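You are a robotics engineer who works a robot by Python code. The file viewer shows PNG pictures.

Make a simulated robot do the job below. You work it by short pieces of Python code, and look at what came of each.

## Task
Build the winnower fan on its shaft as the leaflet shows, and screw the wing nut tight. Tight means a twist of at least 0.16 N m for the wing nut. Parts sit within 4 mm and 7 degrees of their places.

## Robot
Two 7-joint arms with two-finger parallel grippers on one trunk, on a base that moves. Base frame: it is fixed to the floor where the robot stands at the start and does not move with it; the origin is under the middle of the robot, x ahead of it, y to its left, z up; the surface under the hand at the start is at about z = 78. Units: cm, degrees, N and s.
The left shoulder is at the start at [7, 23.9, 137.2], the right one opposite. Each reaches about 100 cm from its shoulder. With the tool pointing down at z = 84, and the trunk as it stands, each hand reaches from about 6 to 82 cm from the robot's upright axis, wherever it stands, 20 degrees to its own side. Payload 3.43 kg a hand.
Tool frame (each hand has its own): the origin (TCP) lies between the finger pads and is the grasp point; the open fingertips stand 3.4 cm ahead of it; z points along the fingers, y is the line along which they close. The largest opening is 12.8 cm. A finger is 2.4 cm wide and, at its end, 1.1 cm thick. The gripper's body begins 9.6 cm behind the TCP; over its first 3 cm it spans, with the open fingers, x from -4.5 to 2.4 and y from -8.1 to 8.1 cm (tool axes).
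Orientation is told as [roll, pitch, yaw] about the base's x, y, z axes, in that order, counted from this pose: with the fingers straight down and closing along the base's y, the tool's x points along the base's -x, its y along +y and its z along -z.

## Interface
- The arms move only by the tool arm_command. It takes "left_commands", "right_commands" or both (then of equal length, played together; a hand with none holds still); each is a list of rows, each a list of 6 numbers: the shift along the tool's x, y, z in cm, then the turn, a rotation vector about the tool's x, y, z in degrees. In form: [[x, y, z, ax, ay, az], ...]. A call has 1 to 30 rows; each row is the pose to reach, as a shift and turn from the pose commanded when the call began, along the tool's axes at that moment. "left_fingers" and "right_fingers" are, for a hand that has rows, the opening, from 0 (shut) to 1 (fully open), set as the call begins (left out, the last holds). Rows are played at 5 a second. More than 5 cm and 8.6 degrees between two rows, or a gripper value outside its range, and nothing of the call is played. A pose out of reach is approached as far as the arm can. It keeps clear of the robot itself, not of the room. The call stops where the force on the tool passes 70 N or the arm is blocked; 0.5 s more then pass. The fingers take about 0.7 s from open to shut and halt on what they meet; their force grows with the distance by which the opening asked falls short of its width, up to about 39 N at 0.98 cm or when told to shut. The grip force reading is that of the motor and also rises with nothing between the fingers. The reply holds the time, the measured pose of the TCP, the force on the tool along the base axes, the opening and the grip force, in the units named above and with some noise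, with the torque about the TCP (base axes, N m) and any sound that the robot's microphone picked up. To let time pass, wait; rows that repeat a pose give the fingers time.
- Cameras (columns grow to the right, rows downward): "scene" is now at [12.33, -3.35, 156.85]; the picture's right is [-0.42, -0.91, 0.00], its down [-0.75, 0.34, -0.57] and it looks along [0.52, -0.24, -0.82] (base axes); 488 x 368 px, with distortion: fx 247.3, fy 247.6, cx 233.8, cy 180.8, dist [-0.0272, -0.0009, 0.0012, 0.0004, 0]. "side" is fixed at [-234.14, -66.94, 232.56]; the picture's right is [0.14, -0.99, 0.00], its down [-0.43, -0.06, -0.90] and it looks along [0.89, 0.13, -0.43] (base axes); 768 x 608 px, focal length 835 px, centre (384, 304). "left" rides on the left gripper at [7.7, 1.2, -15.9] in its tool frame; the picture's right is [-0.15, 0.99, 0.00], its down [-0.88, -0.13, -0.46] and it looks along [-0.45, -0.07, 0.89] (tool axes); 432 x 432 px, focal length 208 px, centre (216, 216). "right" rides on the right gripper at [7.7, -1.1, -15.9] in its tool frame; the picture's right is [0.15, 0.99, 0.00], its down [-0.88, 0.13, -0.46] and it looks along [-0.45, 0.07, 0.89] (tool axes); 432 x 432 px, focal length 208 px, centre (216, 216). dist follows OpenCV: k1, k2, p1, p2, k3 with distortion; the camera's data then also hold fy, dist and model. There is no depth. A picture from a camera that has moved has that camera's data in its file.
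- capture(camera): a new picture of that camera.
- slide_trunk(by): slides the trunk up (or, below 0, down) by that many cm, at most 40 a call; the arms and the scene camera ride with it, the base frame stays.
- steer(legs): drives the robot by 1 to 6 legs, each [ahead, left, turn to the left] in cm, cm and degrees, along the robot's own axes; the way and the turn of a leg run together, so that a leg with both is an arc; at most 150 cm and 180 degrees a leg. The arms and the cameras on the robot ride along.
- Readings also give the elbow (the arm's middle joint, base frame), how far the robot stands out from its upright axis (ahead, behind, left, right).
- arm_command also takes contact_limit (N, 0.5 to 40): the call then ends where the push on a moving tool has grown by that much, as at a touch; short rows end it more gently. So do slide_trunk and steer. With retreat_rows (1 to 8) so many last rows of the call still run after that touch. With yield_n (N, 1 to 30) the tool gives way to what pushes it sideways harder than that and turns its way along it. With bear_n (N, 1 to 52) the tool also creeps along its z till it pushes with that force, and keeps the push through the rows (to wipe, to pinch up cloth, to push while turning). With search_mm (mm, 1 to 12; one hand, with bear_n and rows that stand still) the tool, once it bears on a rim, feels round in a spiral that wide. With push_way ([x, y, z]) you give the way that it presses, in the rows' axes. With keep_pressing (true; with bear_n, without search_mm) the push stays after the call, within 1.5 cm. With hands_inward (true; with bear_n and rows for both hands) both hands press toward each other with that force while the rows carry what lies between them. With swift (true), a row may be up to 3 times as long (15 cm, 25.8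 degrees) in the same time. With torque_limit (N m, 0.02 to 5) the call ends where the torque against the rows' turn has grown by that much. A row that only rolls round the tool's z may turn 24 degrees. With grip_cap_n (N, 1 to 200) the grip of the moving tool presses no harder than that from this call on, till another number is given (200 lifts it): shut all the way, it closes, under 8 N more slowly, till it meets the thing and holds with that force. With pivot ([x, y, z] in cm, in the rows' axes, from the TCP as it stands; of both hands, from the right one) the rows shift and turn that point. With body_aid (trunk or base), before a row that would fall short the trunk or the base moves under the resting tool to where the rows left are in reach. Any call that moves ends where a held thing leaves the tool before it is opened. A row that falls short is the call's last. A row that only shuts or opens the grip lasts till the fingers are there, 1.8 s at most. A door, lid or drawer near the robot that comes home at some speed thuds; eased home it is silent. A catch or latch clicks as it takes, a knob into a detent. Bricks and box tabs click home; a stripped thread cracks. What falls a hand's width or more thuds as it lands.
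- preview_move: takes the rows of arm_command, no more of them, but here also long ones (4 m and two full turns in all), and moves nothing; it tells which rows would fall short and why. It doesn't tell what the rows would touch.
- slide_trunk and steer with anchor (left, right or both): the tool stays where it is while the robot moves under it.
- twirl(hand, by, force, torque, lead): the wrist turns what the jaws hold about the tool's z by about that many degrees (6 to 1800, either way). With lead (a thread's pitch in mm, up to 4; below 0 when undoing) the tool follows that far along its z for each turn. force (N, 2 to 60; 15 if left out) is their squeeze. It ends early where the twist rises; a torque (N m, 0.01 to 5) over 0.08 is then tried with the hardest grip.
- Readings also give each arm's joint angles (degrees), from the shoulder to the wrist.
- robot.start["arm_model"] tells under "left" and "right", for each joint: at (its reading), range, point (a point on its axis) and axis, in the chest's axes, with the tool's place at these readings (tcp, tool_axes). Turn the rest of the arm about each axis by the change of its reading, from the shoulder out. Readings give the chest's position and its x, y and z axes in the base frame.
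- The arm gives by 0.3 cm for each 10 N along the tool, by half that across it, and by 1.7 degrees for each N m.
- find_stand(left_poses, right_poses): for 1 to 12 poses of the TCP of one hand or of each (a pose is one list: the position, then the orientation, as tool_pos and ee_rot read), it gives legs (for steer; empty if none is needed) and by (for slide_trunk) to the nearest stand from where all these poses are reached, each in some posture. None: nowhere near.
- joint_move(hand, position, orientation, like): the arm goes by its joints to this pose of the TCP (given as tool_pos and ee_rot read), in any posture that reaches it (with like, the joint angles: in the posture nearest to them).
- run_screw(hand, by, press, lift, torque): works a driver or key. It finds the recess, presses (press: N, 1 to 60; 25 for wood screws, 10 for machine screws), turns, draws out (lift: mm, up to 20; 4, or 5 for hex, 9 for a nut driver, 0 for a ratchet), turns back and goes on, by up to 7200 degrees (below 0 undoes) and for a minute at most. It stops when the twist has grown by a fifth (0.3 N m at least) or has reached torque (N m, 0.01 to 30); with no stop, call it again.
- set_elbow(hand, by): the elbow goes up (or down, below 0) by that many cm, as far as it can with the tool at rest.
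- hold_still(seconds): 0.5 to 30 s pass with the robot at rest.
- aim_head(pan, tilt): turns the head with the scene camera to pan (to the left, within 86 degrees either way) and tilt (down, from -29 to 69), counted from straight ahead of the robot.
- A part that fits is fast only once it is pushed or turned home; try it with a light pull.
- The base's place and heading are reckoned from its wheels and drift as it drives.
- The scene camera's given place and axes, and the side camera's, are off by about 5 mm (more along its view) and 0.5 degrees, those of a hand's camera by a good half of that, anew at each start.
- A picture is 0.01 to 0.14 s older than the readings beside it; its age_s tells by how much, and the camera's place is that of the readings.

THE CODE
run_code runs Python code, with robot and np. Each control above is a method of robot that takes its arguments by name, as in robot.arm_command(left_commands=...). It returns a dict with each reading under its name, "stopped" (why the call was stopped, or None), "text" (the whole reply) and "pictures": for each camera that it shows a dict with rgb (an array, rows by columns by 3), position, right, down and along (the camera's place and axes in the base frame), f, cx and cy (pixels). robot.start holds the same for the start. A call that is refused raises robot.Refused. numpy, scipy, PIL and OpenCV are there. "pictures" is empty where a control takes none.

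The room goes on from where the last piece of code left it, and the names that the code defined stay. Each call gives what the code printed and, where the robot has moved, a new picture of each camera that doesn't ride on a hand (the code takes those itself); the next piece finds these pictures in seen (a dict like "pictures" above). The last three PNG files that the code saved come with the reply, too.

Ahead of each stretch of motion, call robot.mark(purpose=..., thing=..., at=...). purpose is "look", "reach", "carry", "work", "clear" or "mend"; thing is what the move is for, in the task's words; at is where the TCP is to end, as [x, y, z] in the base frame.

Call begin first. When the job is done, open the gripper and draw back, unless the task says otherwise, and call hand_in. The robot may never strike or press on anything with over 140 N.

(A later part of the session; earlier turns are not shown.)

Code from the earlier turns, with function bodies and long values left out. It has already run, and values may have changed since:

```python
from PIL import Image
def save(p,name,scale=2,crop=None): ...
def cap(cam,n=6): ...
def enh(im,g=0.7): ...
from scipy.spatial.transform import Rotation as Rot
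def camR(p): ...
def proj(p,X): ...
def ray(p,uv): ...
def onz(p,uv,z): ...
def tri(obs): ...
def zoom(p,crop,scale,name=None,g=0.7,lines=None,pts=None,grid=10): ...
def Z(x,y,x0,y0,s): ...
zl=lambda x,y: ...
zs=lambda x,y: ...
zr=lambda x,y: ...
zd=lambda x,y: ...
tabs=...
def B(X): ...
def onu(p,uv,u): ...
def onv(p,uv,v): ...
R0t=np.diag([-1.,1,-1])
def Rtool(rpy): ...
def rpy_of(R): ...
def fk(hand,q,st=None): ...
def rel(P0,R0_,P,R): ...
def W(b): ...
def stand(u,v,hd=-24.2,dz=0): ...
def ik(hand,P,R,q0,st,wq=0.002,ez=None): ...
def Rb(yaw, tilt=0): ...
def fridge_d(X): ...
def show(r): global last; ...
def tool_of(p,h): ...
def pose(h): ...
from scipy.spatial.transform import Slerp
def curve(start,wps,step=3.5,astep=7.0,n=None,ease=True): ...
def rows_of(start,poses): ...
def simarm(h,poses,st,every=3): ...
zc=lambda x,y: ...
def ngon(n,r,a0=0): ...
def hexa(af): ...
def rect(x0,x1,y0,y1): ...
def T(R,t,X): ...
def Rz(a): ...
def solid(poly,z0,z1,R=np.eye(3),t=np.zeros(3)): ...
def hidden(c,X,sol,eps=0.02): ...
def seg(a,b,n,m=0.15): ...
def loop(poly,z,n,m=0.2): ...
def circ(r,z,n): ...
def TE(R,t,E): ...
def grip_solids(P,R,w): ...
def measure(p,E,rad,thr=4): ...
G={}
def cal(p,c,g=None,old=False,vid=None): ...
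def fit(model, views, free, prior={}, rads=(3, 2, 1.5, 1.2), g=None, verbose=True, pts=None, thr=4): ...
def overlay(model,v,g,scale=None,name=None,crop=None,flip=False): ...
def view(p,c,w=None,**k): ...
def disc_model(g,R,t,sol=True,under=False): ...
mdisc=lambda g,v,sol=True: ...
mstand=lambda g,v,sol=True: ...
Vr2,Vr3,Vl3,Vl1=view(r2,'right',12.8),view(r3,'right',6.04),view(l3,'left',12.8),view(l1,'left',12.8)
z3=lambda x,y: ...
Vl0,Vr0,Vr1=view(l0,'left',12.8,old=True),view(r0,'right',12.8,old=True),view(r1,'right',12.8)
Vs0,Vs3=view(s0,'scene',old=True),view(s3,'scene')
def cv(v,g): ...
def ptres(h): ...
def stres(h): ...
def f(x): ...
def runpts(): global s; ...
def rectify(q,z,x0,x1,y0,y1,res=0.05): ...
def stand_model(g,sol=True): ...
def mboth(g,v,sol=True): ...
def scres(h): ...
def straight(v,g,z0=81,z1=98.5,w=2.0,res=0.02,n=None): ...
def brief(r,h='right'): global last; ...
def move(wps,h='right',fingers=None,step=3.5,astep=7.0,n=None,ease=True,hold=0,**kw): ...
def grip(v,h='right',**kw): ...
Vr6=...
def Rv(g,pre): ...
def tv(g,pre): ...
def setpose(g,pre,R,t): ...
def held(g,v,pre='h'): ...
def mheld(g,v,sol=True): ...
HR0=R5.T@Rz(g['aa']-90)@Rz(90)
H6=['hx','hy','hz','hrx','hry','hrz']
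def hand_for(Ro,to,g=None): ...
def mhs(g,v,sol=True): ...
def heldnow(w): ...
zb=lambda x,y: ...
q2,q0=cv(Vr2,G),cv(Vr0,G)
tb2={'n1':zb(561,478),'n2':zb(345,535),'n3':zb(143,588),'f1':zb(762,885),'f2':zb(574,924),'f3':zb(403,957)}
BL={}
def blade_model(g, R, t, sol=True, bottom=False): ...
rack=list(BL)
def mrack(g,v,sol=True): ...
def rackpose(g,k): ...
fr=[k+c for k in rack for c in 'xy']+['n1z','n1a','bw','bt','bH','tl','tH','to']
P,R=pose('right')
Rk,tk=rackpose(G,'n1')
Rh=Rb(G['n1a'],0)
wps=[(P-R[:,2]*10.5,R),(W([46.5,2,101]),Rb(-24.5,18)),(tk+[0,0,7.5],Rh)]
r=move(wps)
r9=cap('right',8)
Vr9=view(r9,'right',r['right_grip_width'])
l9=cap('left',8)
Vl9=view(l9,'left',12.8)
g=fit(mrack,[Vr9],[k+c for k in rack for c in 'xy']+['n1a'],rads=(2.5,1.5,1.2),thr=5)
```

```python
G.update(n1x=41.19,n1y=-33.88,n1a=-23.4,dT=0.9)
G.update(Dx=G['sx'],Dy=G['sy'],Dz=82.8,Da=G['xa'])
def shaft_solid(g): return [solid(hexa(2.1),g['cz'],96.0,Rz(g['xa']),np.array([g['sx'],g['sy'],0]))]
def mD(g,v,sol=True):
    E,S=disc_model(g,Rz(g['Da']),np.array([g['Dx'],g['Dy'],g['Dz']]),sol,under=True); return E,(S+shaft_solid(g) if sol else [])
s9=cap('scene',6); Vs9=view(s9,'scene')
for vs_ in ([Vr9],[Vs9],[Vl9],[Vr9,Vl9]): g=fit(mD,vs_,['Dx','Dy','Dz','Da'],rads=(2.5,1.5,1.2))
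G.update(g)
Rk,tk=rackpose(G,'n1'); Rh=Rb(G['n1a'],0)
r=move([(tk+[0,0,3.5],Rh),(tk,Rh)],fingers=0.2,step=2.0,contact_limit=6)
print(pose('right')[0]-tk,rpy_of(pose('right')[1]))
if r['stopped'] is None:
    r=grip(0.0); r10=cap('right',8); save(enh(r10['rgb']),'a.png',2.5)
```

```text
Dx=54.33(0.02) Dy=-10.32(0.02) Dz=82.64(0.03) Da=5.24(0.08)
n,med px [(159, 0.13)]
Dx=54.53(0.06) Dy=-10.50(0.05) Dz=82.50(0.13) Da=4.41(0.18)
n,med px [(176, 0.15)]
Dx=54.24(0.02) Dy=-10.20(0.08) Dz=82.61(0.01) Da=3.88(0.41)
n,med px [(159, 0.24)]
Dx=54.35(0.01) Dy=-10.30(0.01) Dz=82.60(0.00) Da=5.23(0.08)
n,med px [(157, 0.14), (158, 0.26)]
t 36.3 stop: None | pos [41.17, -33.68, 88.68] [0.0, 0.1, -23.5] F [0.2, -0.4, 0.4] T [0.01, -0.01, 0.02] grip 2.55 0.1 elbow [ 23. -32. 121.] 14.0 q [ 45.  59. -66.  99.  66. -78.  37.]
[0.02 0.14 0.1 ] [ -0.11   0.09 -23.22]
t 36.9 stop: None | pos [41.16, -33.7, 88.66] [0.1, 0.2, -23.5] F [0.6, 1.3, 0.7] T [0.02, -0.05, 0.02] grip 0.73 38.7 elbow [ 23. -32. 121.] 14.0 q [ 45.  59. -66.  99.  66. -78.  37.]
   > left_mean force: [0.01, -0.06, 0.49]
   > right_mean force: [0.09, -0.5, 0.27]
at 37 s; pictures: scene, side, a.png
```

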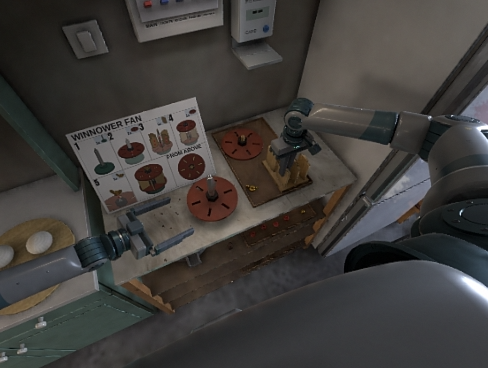

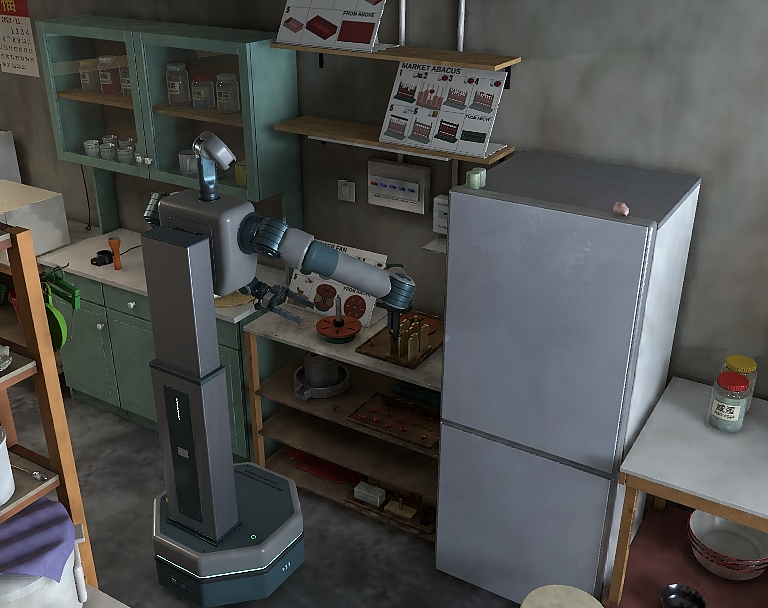

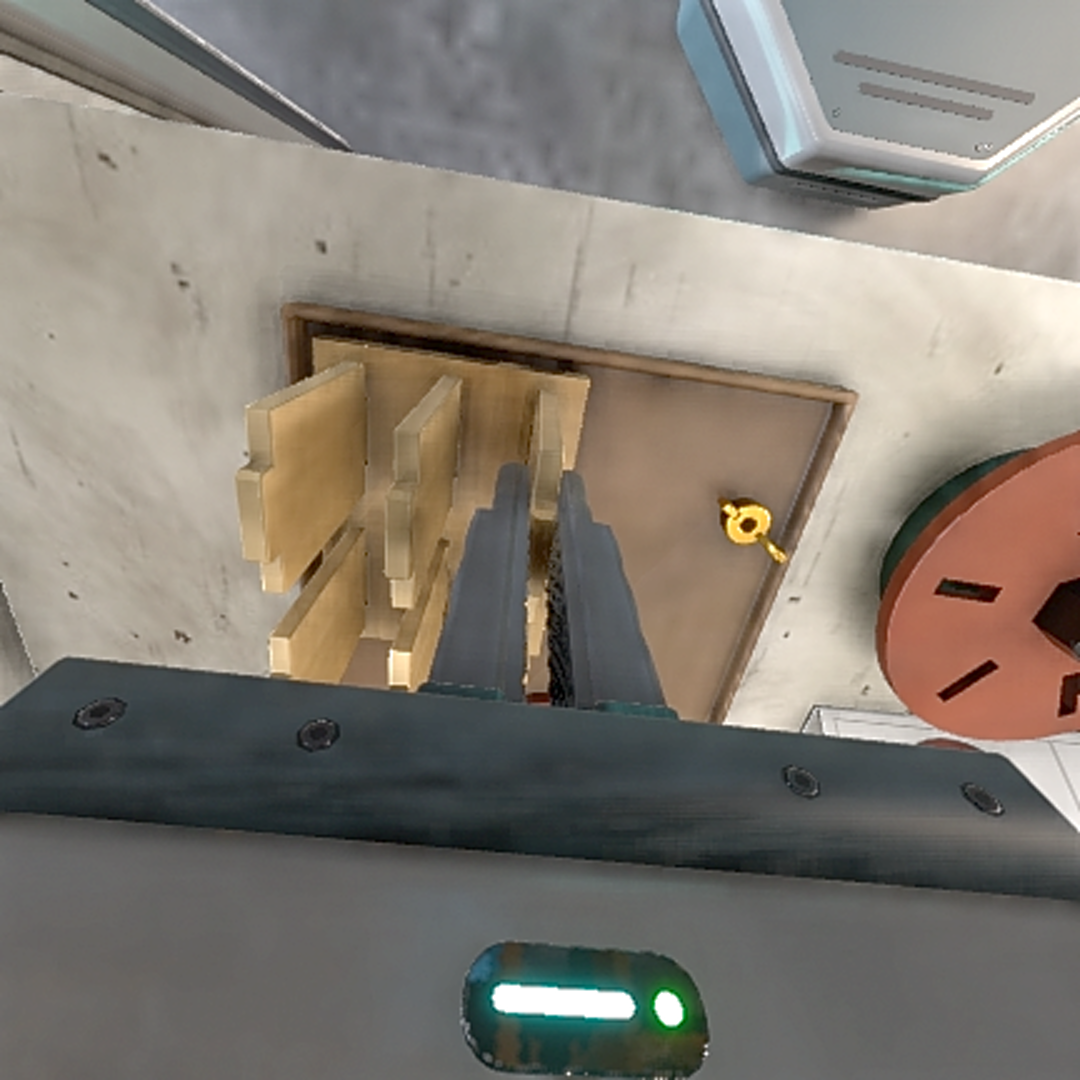

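```python
G['bH']=8.9; G['bt']=0.78
def set_inhand(Ro,to):
    global HR0
    P,R=pose('right'); HR0=R.T@Rb(rpy_of(R)[2],0)@R0t.T; HR0=R0t.T.copy()
    setpose(G,'h',HR0.T@R.T@Ro,R.T@(to-P))
set_inhand(Rk,tk); G['hy']=0.;G['hrx']=0.;G['hrz']=0.; print([round(G[k],2) for k in H6])
def slot_pos(a,g=None):
    g=g or G; return np.array([g['Dx'],g['Dy'],g['Dz']])+Rz(g['Da']+a)@np.array([(g['si']+g['so'])/2,0,0])
def over_slot(a,yaw,gap,g=None):
    g=g or G; return hand_for(Rz(g['Da']+yaw),slot_pos(a,g)+[0,0,g['bH']+g['tH']+gap],g)
P,R=pose('right')
tgt=over_slot(240,60,0.7)
wps=[(P+[0,0,2.5],R),(W([52,-6,95]),Rb(15)),tgt]
robot.mark(purpose='carry',thing='blade 1',at=list(over_slot(240,60,-0.8)[0]))
r=move(wps)
placed=[]
def mhb(g,v,sol=True):
    E,S=blade_model(g,*held(g,v),sol); return E,S
def mplaced(g,sol=True):
    return sum([blade_model(g,Rz(g['Da']+a),slot_pos(a,g)+[0,0,g['bH']],True)[1] for a in placed],[])
def mall(g,v,sol=True):
    a=mhb(g,v,sol); b=mD(g,v,sol); return np.vstack([a[0],b[0]]),(a[1]+b[1]+mplaced(g) if sol else [])
def look():
    p=cap('right',8); vr=view(p,'right',0.9,tool=tool_of(p,'right')); vl=view(cap('left',8),'left',12.8,tool=vr['tool']); vl['occ']=vl['occ']+vr['occ']; return vr,vl
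vr,vl=look()
overlay(mall,vr,G,name='a.png'); overlay(mall,vl,G,name='b.png',flip=True);
```

```text
[np.float64(-0.04), 0.0, np.float64(0.08), 0.0, np.float64(-0.13), 0.0]
t 40.8 stop: None | pos [51.87, -15.57, 93.17] [-0.1, 0.1, 65.0] F [0.4, 0.1, -0.6] T [-0.01, 0.01, 0.02] grip 0.72 38.6 elbow [ 35. -21. 120.] 21.0 q [ 59.  40. -78. 105.  65. -87. -26.]
at 41 s; pictures: scene, side, a.png, b.png
```

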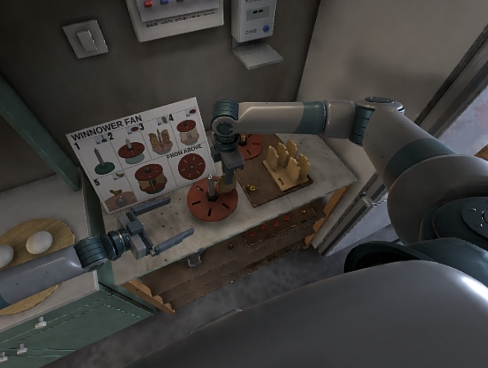

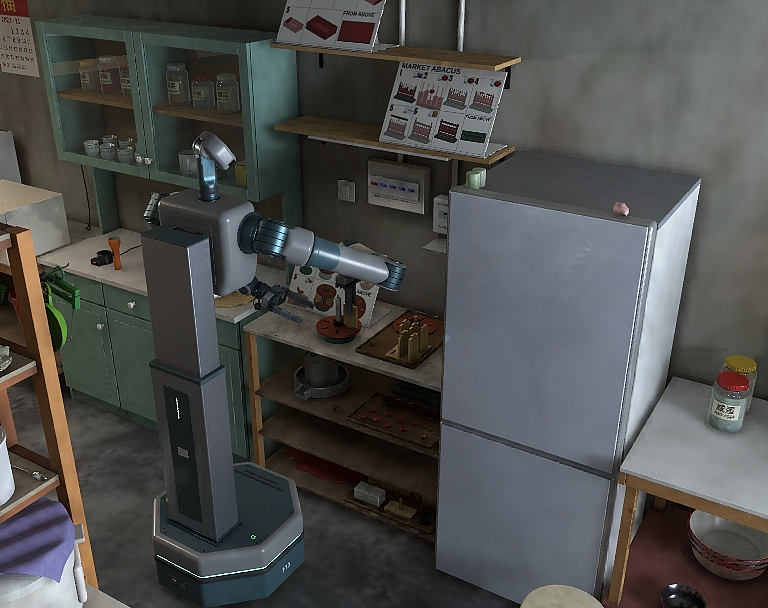

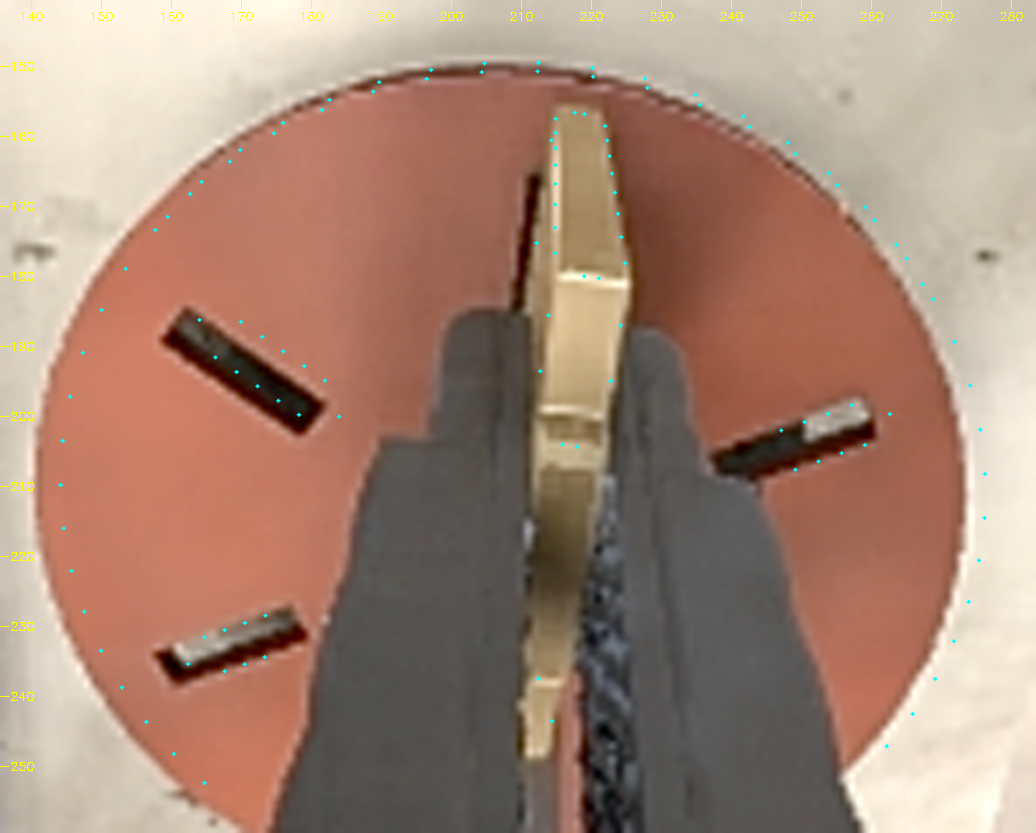

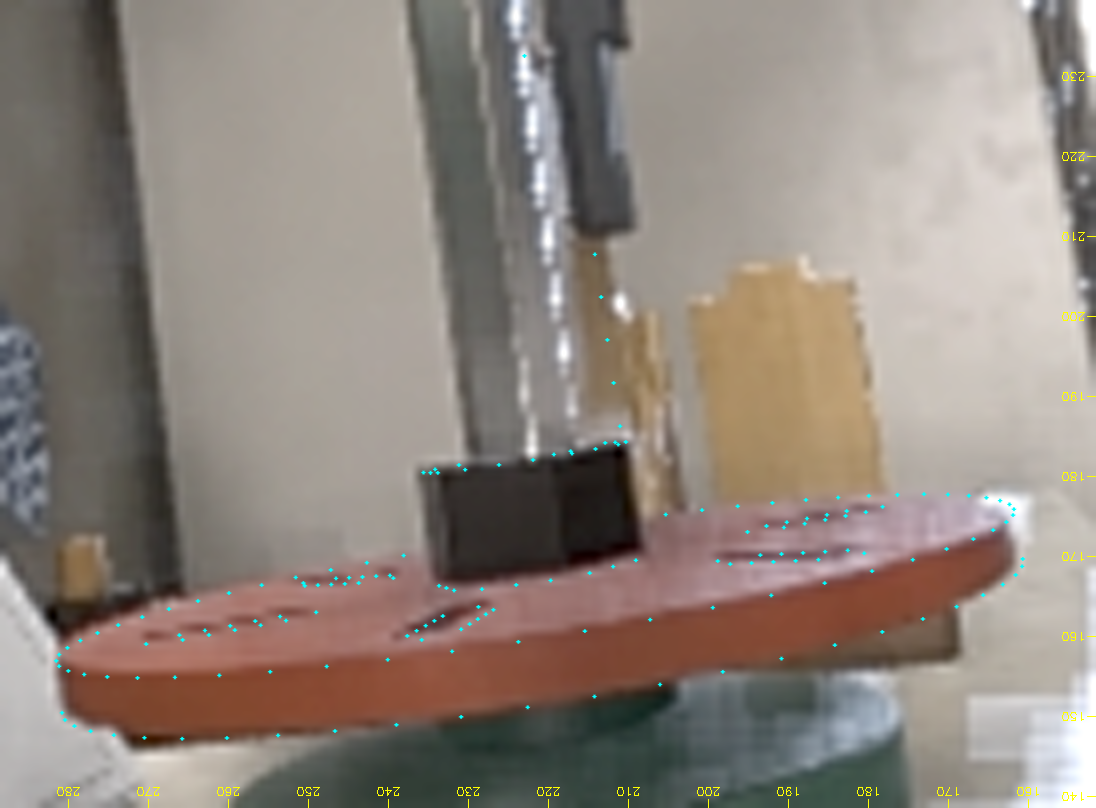

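```python
def mDo(g,v,sol=True):
    E,S=mD(g,v,sol)
    return E,(S+[solid(rect(-3.3,3.3,-.55,.55),-10,1,*held(g,v))]+mplaced(g) if sol else [])
def mB(g,v,sol=True):
    return blade_model(g,*held(g,v),sol)
def report(g,v,a):
    Rb_,tb=held(g,v); Q=Rz(g['Da']+a); tip=tb+Rb_@np.array([0,0,-g['bH']-g['tH']])
    e=Rot.from_matrix(Q.T@Rb_).as_euler('xyz',degrees=True); e[2]=(e[2]+90)%180-90
    print('tab tip rel. slot (radial,across,up)',Q.T@(tip-slot_pos(a,g)),'angles',e)
g=fit(mDo,[vr],['Dx','Dy','Dz','Da'],rads=(5,3,2,1.2))
vr0=dict(vr); vr0['occ']=[s for s in grip_solids(*vr['tool'],1.25)]
g=fit(mB,[vr0],H6,prior=dict(hx=.1,hy=.1,hz=.1,hrx=.7,hry=.4,hrz=.7),g=g,rads=(2,1.5,1.2),thr=6)
report(g,vr,240); overlay(mall,vr0,g,name='a.png');
calviews=[]
```

```text
Dx=54.75(0.01) Dy=-10.44(0.01) Dz=82.85(0.02) Da=5.34(0.09)
n,med px [(93, 0.11)]
hx=0.03(0.02) hy=0.04(0.01) hz=0.03(0.06) hrx=-0.68(0.13) hry=0.19(0.17) hrz=0.08(0.31)
n,med px [(39, 0.16)]
tab tip rel. slot (radial,across,up) [-0.14 -0.15  0.58] angles [-0.99  0.23 -0.23]
at 41 s; pictures: a.png
```

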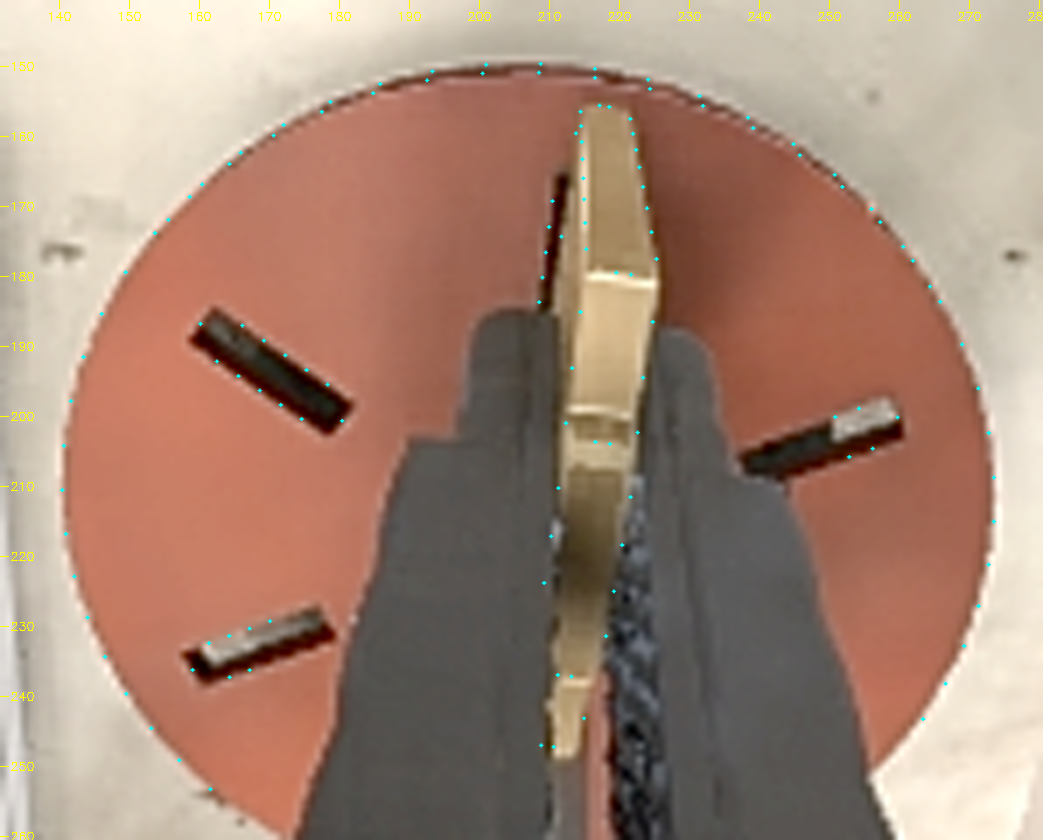

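```python
print(vr['tool'][0],rpy_of(vr['tool'][1]),last['right_tool_pos'],last['right_ee_rot'],tgt[0],rpy_of(tgt[1]))
print(fk('right',last['right_joint angles'],last)[0])
print(held(g,vr)[1],slot_pos(240,g),slot_pos(240))
print(pose('right')[0])
print(last['text'])
```

```text
[ 52.11 -15.5   93.16] [-0.31  0.04 65.04] [51.87, -15.57, 93.17] [-0.1, 0.1, 65.0] [ 51.85 -15.7   93.08] [ 0.    0.13 65.23]
[ 51.6  -15.32  93.43]
[ 52.07 -15.51  93.13] [ 52.28 -15.81  82.85] [ 51.87 -15.67  82.6 ]
[ 52.11 -15.5   93.16]
clock: 40.8
left_tool_pos: [56.34, 5.52, 87.73]
left_ee_rot: [0.6, -69.8, -99.8]
left_ft_force: [-0.6, 0.0, 1.1]
left_wrist_torque: [-0.01, 0.01, 0.0]
left_grip_width: 12.81
left_gripper_force: 0.1
left_joint angles: [49.8, 38.9, -100.8, 96.9, 30.5, 8.9, 17.8]
left_elbow: [59.63, 56.21, 113.94]
right_tool_pos: [51.87, -15.57, 93.17]
right_ee_rot: [-0.1, 0.1, 65.0]
right_ft_force: [0.4, 0.1, -0.6]
right_wrist_torque: [-0.01, 0.01, 0.02]
right_grip_width: 0.72
right_gripper_force: 38.6
right_joint angles: [59.0, 39.9, -78.3, 104.9, 64.7, -87.4, -26.2]
right_elbow: [23.11, -33.93, 119.89]
right joints allow a turn about the tool's z of: [220.0, -150.0]
trunk travel left (down, up): [-85.2, 8.8]
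robot x, y, heading: [9.21, 25.54, -23.9]
stands out: [62.2, 29.9, 56.2, 56.6]
chest position: [9.91, 25.56, 137.2]
chest axes: [[0.9125, -0.4091, -0.0039], [0.4091, 0.9125, 0.0], [0.0036, -0.0016, 1.0]]
head pan, tilt: [-24.7, 55.0]
at 41 s; pictures: none, as the robot has not moved
```

```python
def insert(a,yaw,g,lim=4,extra=0.15):
    # keep the measured tab position, but correct only half of the measured lean
    Rb_,tb=held(g,dict(tool=pose('right'))); arm=np.array([0,0,-g['bH']-g['tH']])
    Rt=Rz(g['Da']+yaw); Rt=Slerp([0,1],Rot.from_matrix([Rb_,Rt]))(0.7).as_matrix()
    w=[hand_for(Rt,slot_pos(a,g)+[0,0,gap]-Rt@arm,g) for gap in (0.3,-0.2,-0.55,-g['tH']-extra)]
    s=pose('right'); r=brief(robot.arm_command(right_commands=rows_of(s,w),contact_limit=lim))
    return r
r=insert(240,60,g)
def check(a,g,name='a.png',rads=(4,2,1.2)):
    global vr,vl,vr0
    vr,vl=look(); g=dict(g); g.update({k:G[k] for k in('Dx','Dy','Dz','Da')}) if False else None
    g=fit(mDo,[vr],['Dx','Dy','Dz','Da'],g=g,rads=rads)
    vr0=dict(vr); vr0['occ']=grip_solids(*vr['tool'],1.25)
    g=fit(mB,[vr0],H6,prior=dict(hx=.1,hy=.06,hz=.1,hrx=.4,hry=.3,hrz=.4),g=g,rads=(2,1.5,1.2),thr=6)
    report(g,vr,a); overlay(mall,vr0,g,name=name); return g
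calviews.append(vr)
g=check(240,g); overlay(mall,vl,G,name='b.png',flip=True);
```

```text
t 42.5 stop: stopped in row 4 (right hand): the force on the tool changed by as much as was asked; the commanded pose now lies on the row's line, as far along as the tool got | pos [52.2, -15.76, 91.69] [0.5, 0.0, 65.1] F [-1.0, -0.3, 0.9] T [-0.03, 0.04, -0.03] grip 0.72 38.8 elbow [ 35. -21. 119.] 21.0 q [ 58.  39. -79. 103.  64. -86. -28.]
   > stopped in row 4 (right hand): the force on the tool changed by as much as was asked; the commanded pose now lies on the row's line, as far along as the tool got
Dx=54.75(0.01) Dy=-10.63(0.01) Dz=82.76(0.02) Da=5.40(0.10)
n,med px [(86, 0.13)]
hx=0.03(0.02) hy=0.04(0.01) hz=0.02(0.06) hrx=-0.67(0.15) hry=0.22(0.16) hrz=0.15(0.28)
n,med px [(40, 0.16)]
tab tip rel. slot (radial,across,up) [-0.02 -0.   -0.81] angles [-0.34  0.18 -0.03]
at 42 s; pictures: scene, side, a.png, b.png
```

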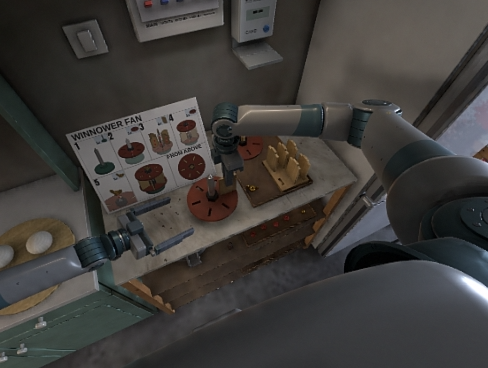

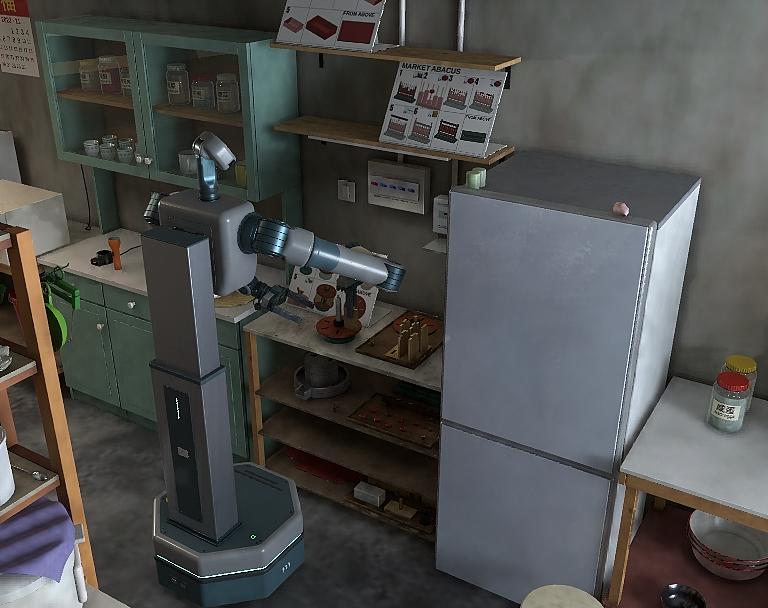

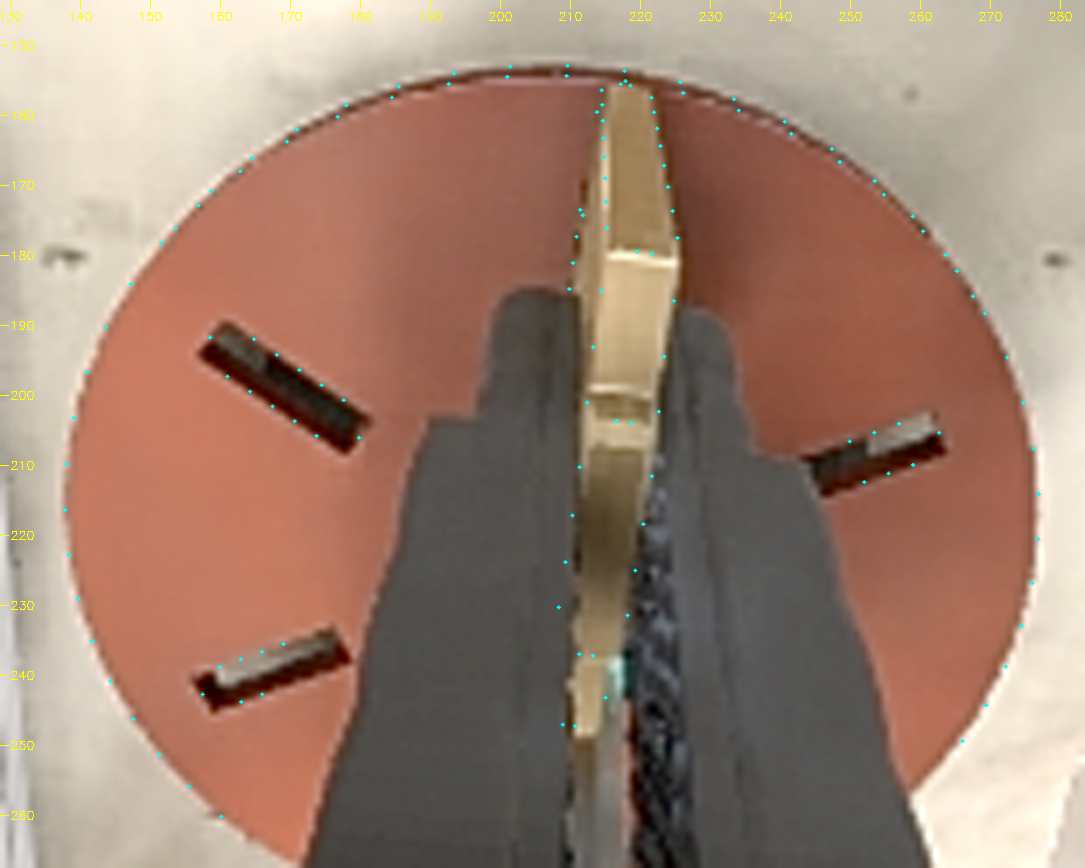

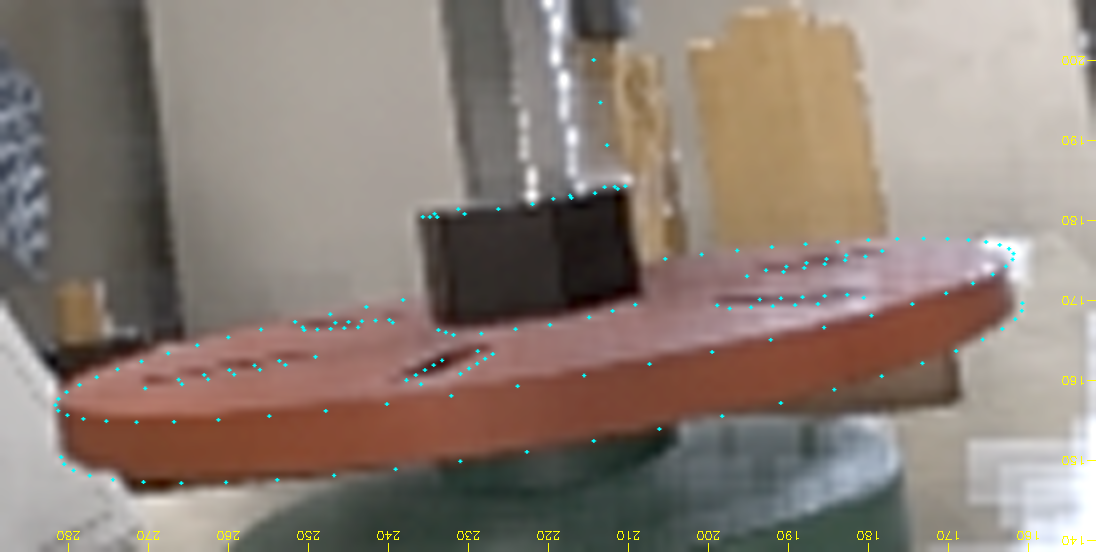

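```python
def boxpts(x0,x1,y0,y1,z0,z1,d=0.8):
    a=[np.linspace(p,q,max(2,int((q-p)/d)+1)) for p,q in ((x0,x1),(y0,y1),(z0,z1))]
    return np.stack(np.meshgrid(*a),-1).reshape(-1,3)
def handpts(w):
    L=[boxpts(-4.5,2.6,-8.2,8.2,-13,-9.5,1.2),boxpts(5.5,10,-3.5,1.3,-20,-14.5,1.5)]
    for s_ in(-1,1):
        L+=[boxpts(-1.3,1.3,*sorted([s_*w/2,s_*(w/2+1.2)]),0,3.5),boxpts(-1.4,1.4,*sorted([s_*w/2,s_*(w/2+2.0)]),-9.5,1.0)]
    return np.vstack(L)
BP=np.vstack([boxpts(-3.05,3.05,-.4,.4,0,8.9),boxpts(-1.45,1.45,-.4,.4,-.8,9.7)])
DP=np.vstack([np.c_[ngon(40,r_),np.full(40,z)] for r_ in (9,6,3) for z in(0,-.9)])
def world():
    o={'shaft':shaft_solid(G),'disc':disc_model(G,Rz(G['Da']),np.array([G['Dx'],G['Dy'],G['Dz']]))[1]}
    for a in placed: o[f'slot{a}']=blade_model(G,Rz(G['Da']+a),slot_pos(a)+[0,0,G['bH']])[1]
    for k in rack: o[k]=blade_model(G,*rackpose(G,k))[1]
    Rw=Rz(-24.2); o['ledge']=[solid(rect(77.5,92,-25,-11),110.5,132,Rw)]
    o['leaflet']=[solid(rect(66.3+9.6*i/6,85,6.8,49.3),78+29*i/6,78+29*(i+1)/6,Rw) for i in range(6)]
    o['nut']=[solid(ngon(8,2.6),78,81.5,np.eye(3),np.array([47.3,-24,0]))]
    P,R=pose('left'); o['left']=grip_solids(P,R,12.8)
    return o
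def clearance(c,pts,skip=(),start=None):
    o=world(); out={}
    if start is not None: c=[start]+c
    cc=[]
    for (P0,R0_),(P1,R1) in zip(c[:-1],c[1:]):
        sl_=Slerp([0,1],Rot.from_matrix([R0_,R1]))
        cc+=[(P0+(P1-P0)*s,sl_(s).as_matrix()) for s in(1/3,2/3,1)]
    for i,(P,R) in enumerate(cc):
        X=pts@R.T+P
        for k,S in o.items():
            if k in skip: continue
            d=min((X@n.T-dd).max(1).min() for n,dd in S)
            if d<out.get(k,(3,))[0]: out[k]=(round(float(d),1),i//3)
    print('clearance (cm,row):',out,'rows',len(c)-1); return min([v[0] for v in out.values()]+[3])
G.update({k:g[k] for k in H6}); HB={k:g[k] for k in H6}
placed.append(240); rack.remove('n1')
def to_blade(k,via=(),up=6.0,go=True):
    P,R=pose('right'); Rk,tk=rackpose(G,k); Rh=Rb(G['n1a'],0)
    wps=[(P+[0,0,up*0.75],R)]+list(via)+[(tk+[0,0,5.5],Rh),(tk+[0,0,2],Rh),(tk,Rh)]
    c=curve((P,R),wps); m=clearance(c,handpts(2.56),start=(P,R))
    return wps,m
robot.mark(purpose='clear',thing='blade 1',at=list(pose('right')[0]+[0,0,5]))
r=grip(0.2)
wps,m=to_blade('n2',via=[(W([53,2,98.5]),Rb(45)),(W([51.8,-14,97.5]),Rb(-14))])
def grab(k):
    Rk,tk=rackpose(G,k); Rh=Rb(G['n1a'],0)
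    p=cap('right',6); v=view(p,'right',2.56); print('at',tool_of(p,'right')[0]-tk)
    g=fit(lambda g,v,sol=True:(blade_model(g,*rackpose(g,k),sol)[0],mrack(g,v)[1] if sol else []),[v],[k+'x',k+'y'],prior={k+'x':.4,k+'y':.4},rads=(3.5,2,1.2),thr=5)
    overlay(mrack,v,g,name='a.png',crop=(150,130,290,290))
    return g
if m>=0.7:
    robot.mark(purpose='reach',thing='blade 2',at=list(wps[-1][0]))
    r=move(wps); g=grab('n2'); print(rackpose(g,'n2')[1]-pose('right')[0])
```

```text
t 43.1 stop: None | pos [52.19, -15.76, 91.69] [0.5, 0.0, 65.1] F [0.3, -0.3, -0.8] T [-0.03, 0.0, -0.02] grip 2.51 0.1 elbow [ 35. -21. 119.] 21.0 q [ 58.  39. -79. 103.  65. -86. -28.]
   > left_mean force: [0.23, -0.01, -0.22]
   > right_mean force: [-0.34, -0.13, -0.16]
clearance (cm,row): {'slot240': (0.4, 0), 'n2': (0.8, 17), 'n3': (0.6, 19)} rows 20
at 43 s; pictures: scene, side
```

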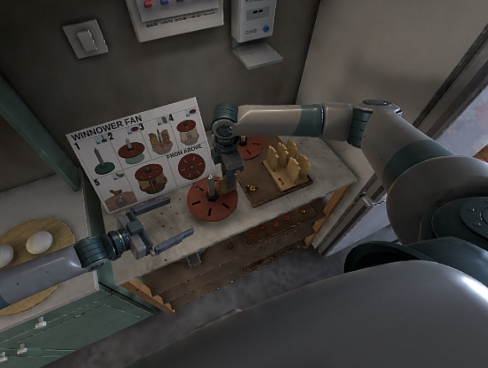

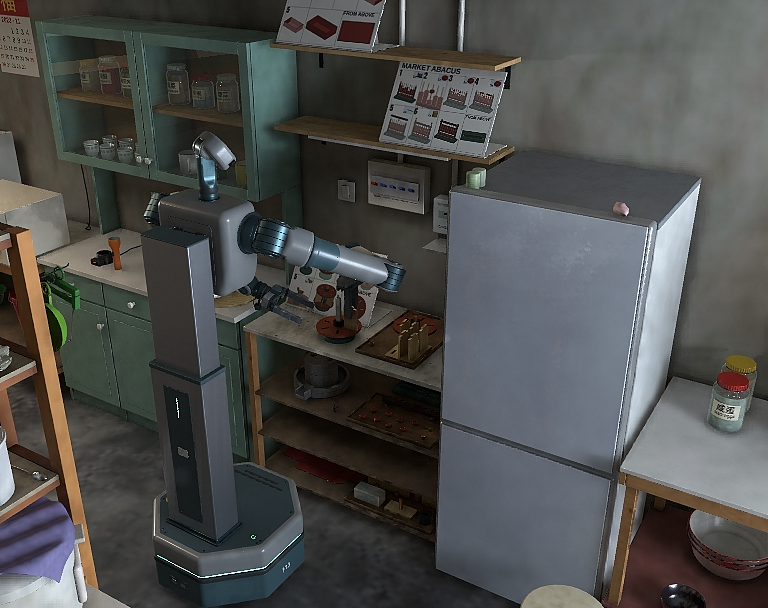

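```python
robot.mark(purpose='reach',thing='blade 2',at=list(wps[-1][0]))
r=move(wps,fingers=0.185); g=grab('n2'); print(rackpose(g,'n2')[1]-pose('right')[0])
```

```text
t 47.8 stop: None | pos [39.28, -37.71, 88.73] [0.0, 0.1, -23.1] F [-0.2, -0.3, 0.1] T [-0.02, 0.03, 0.01] grip 2.37 0.0 elbow [ 22. -33. 122.] 14.0 q [ 44.  62. -65.  96.  68. -76.  31.]
at [-0.33  0.08  0.02]
n2x=39.54(0.02) n2y=-37.56(0.01)
n,med px [(51, 0.23)]
[ 0.3   0.15 -0.02]
at 48 s; pictures: scene, side, a.png
```

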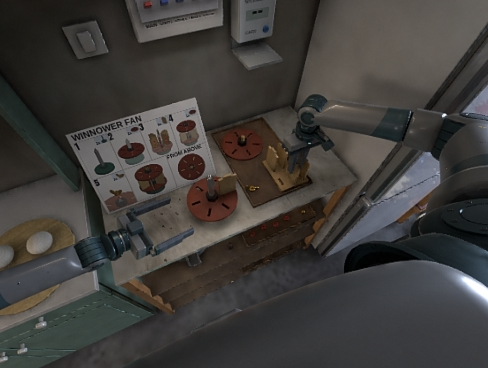

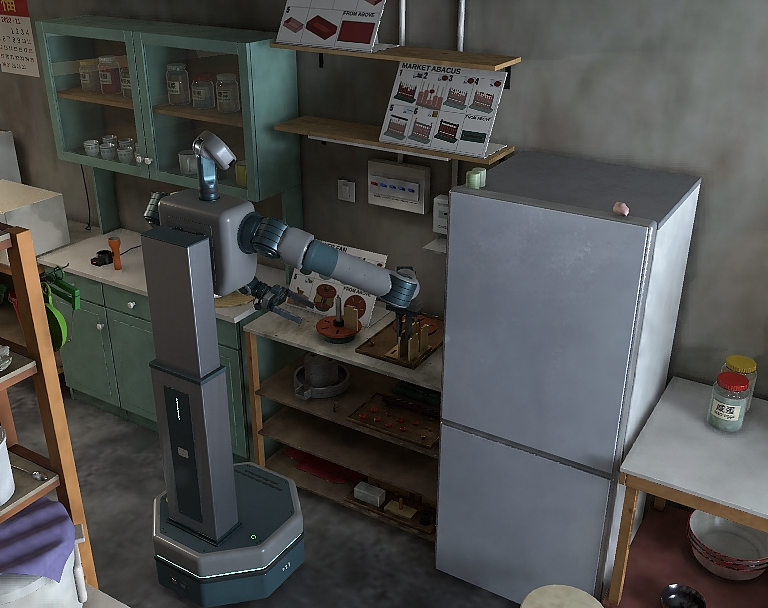

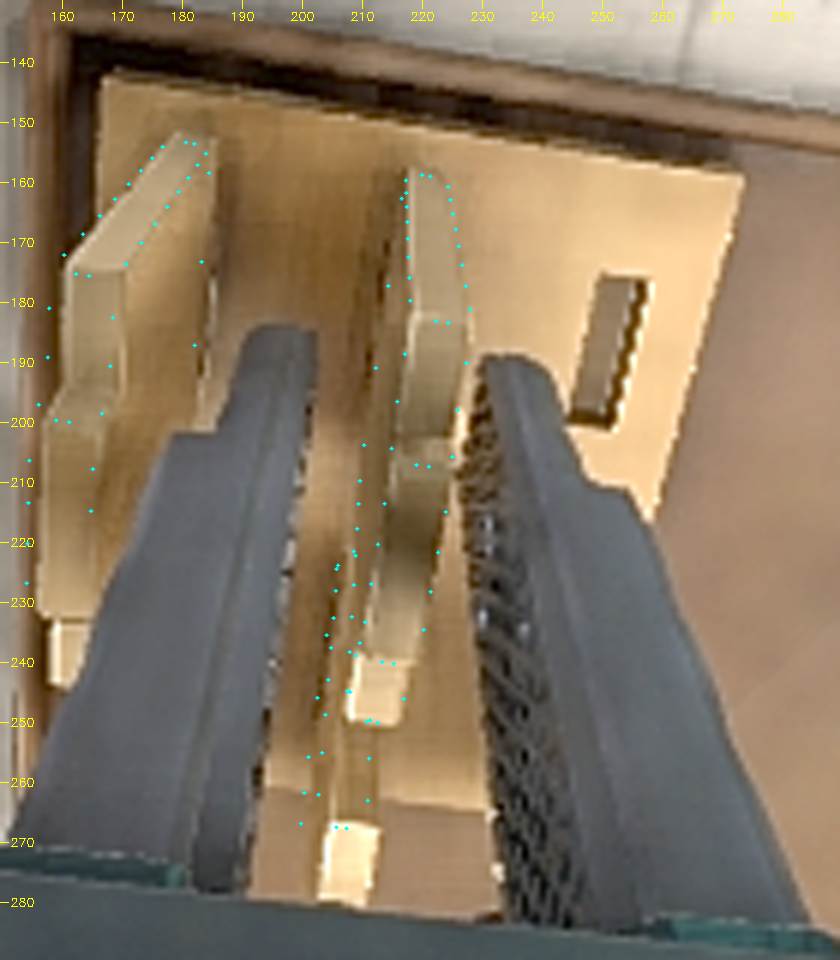

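```python
def take(k,g):
    P,R=pose('right'); tk=rackpose(g,k)[1]; tg=tk-R[:,1]*0.03; tg[2]=P[2]
    d=R.T@(tg-P)
    if abs(d[1])>0.09: brief(robot.arm_command(right_commands=[rel(P,R,tg,R)]))
    r=grip(0.0); G.update(HB)
    if abs(d[1])<=0.09: G['hx']=float(d[0])
    G['hz']=float((R.T@(tk-P))[2])
    p=cap('right',6); v=view(p,'right',1.25,tool=tool_of(p,'right'))
    g=fit(mB,[v],H6,prior=dict(hx=.15,hy=.05,hz=.08,hrx=.3,hry=.25,hrz=.3),rads=(2.5,1.5,1.2),thr=5); G.update({k:g[k] for k in H6})
    rack.remove(k); return r
def carry(a,yaw,via,name,up=2.5,gap=0.7):
    P,R=pose('right'); t1=over_slot(a,yaw,gap)
    wps=[(P+[0,0,up],R)]+list(via)+[t1]
    c=curve((P,R),wps); m=clearance(c,np.vstack([handpts(0.75),BP]),start=(P,R))
    return wps,m
r=take('n2',g)
wps,m=carry(300,-60,[(W([52,-12,94.5]),Rb(-24)),(W([56.5,-4,95]),Rb(-38)),(W([59.6,5,94.3]),Rb(-52))],'blade 2')
if 0.6<r['right_grip_width']<0.9 and m>=0.5:
    robot.mark(purpose='carry',thing='blade 2',at=list(over_slot(300,-60,-0.8)[0]))
    r=move(wps); g=check(300,G,rads=(5,3,2,1.2)); overlay(mall,vl,G,name='b.png',flip=True)
```

```text
t 48.5 stop: None | pos [39.65, -37.67, 88.71] [0.0, 0.1, -23.1] F [0.3, 0.3, 0.3] T [0.02, 0.0, 0.02] grip 2.37 0.1 elbow [ 22. -33. 122.] 14.0 q [ 45.  62. -65.  96.  68. -76.  31.]
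t 49.1 stop: None | pos [39.66, -37.7, 88.76] [0.0, 0.2, -23.1] F [-0.4, 0.8, -0.3] T [0.0, 0.03, -0.03] grip 0.73 39.2 elbow [ 22. -33. 122.] 14.0 q [ 45.  62. -65.  96.  68. -76.  31.]
   > left_mean force: [-0.31, 0.08, -0.17]
   > right_mean force: [0.54, -0.05, -0.16]
hx=0.07(0.04) hy=0.05(0.01) hz=0.06(0.07) hrx=-0.35(0.15) hry=-0.00(0.23) hrz=0.33(0.20)
n,med px [(36, 0.19)]
clearance (cm,row): {'n3': (1.4, 0), 'f2': (1.7, 2), 'f1': (1.4, 3), 'slot240': (1.8, 8), 'disc': (0.8, 11), 'shaft': (1.9, 11)} rows 12
t 52.1 stop: None | pos [57.63, -14.94, 93.13] [0.6, 0.0, -54.9] F [-0.2, -1.1, -0.8] T [0.01, 0.04, 0.01] grip 0.72 38.9 elbow [ 36. -16. 116.] 26.0 q [ 54.  31. -66.  94.  60. -94.  86.]
Dx=54.35(0.00) Dy=-10.18(0.01) Dz=82.80(0.01) Da=5.07(0.06)
n,med px [(125, 0.12)]
hx=0.02(0.03) hy=0.04(0.01) hz=0.03(0.06) hrx=0.18(0.15) hry=-0.25(0.27) hrz=0.15(0.23)
n,med px [(38, 0.22)]
tab tip rel. slot (radial,across,up) [0.05 0.17 0.66] angles [ 0.62 -0.24 -0.  ]
at 52 s; pictures: scene, side, a.png, b.png
```

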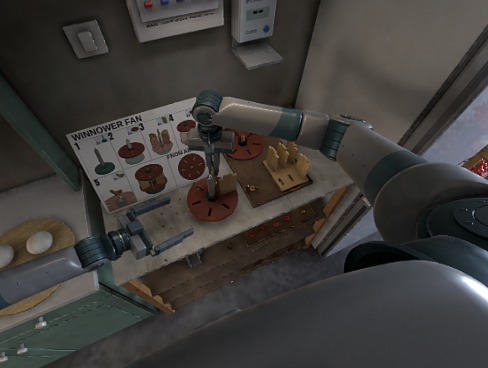

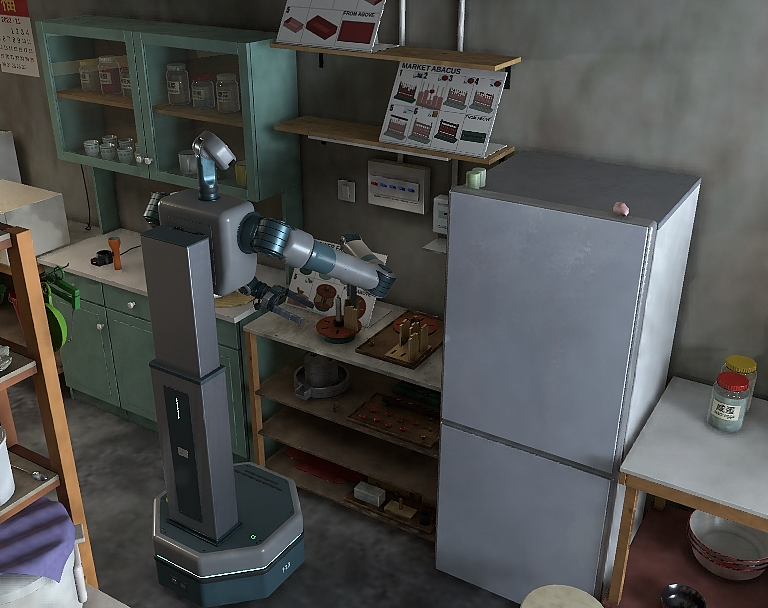

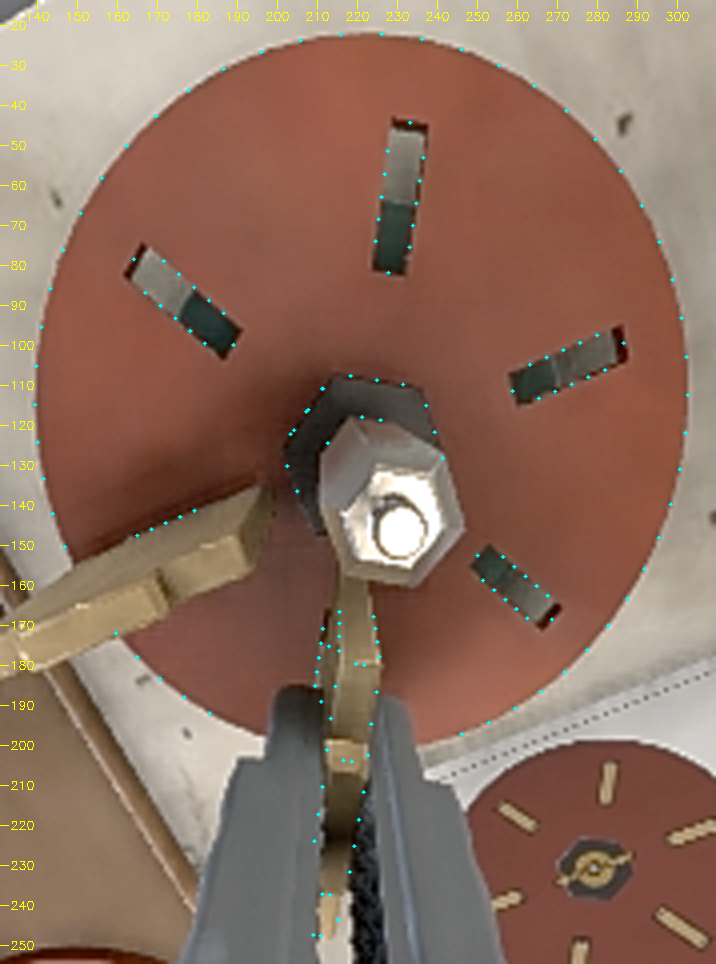

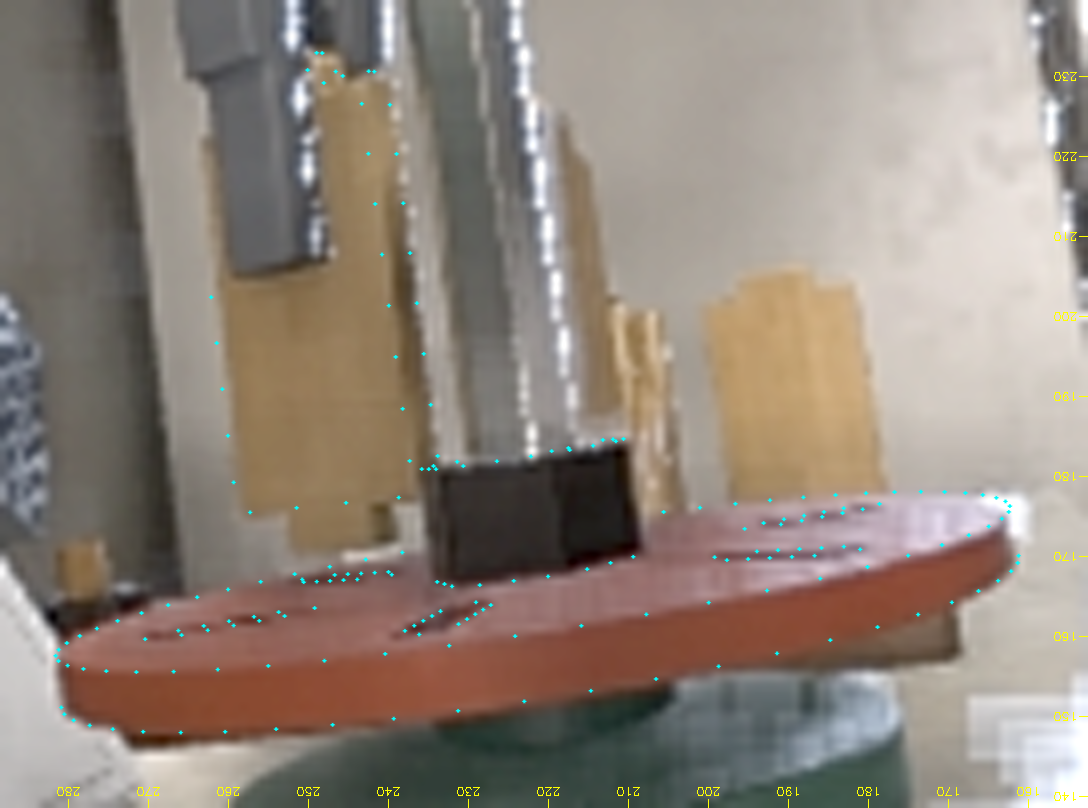

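```python
a=zoom(calviews[0]['p'],(200,148,235,212),16); b=zoom(vr['p'],(200,148,235,212),16)
Image.fromarray(np.hstack([a,b])).save('a.png')
for row in (163,170,176,190):
    print(row); print(calviews[0]['p']['rgb'][row,208:230,1]); print(vr['p']['rgb'][row,208:230,1])
```

```text
163
[33 32 32 32 31 29 45 91 54 56 57 57 59 59 62 19 19 21 24 24 25 27]
[25 23 23 23 22 24 20 23 33 32 32 33 34 33 35 42 16 15 16 15 17 17]
170
[32 31 33  0  5 53 50 99 49 52 52 52 52 52 51 55 27 16 16 17 18 19]
[23 23 24 25  1 31 26 40 47 39 41 43 45 47 47 49 49 18 18 17 18 18]
176
[32 37  0  3 55 51 50 75 51 52 51 52 50 49 49 52 55 30 15 18 17 17]
[25 25 26 47 30 33 31 30 69 51 52 54 54 59 59 59 63 64 18 17 18 19]
190
[19 20 20 17 31 33 79 83 80 77 75 77 78 77 78 85 45 20 24 26 27 27]
[ 9  9  9  8 18 21 49 43 42 42 42 43 45 48 49 43 44 31 37 35 38 39]
at 52 s; pictures: a.png
```

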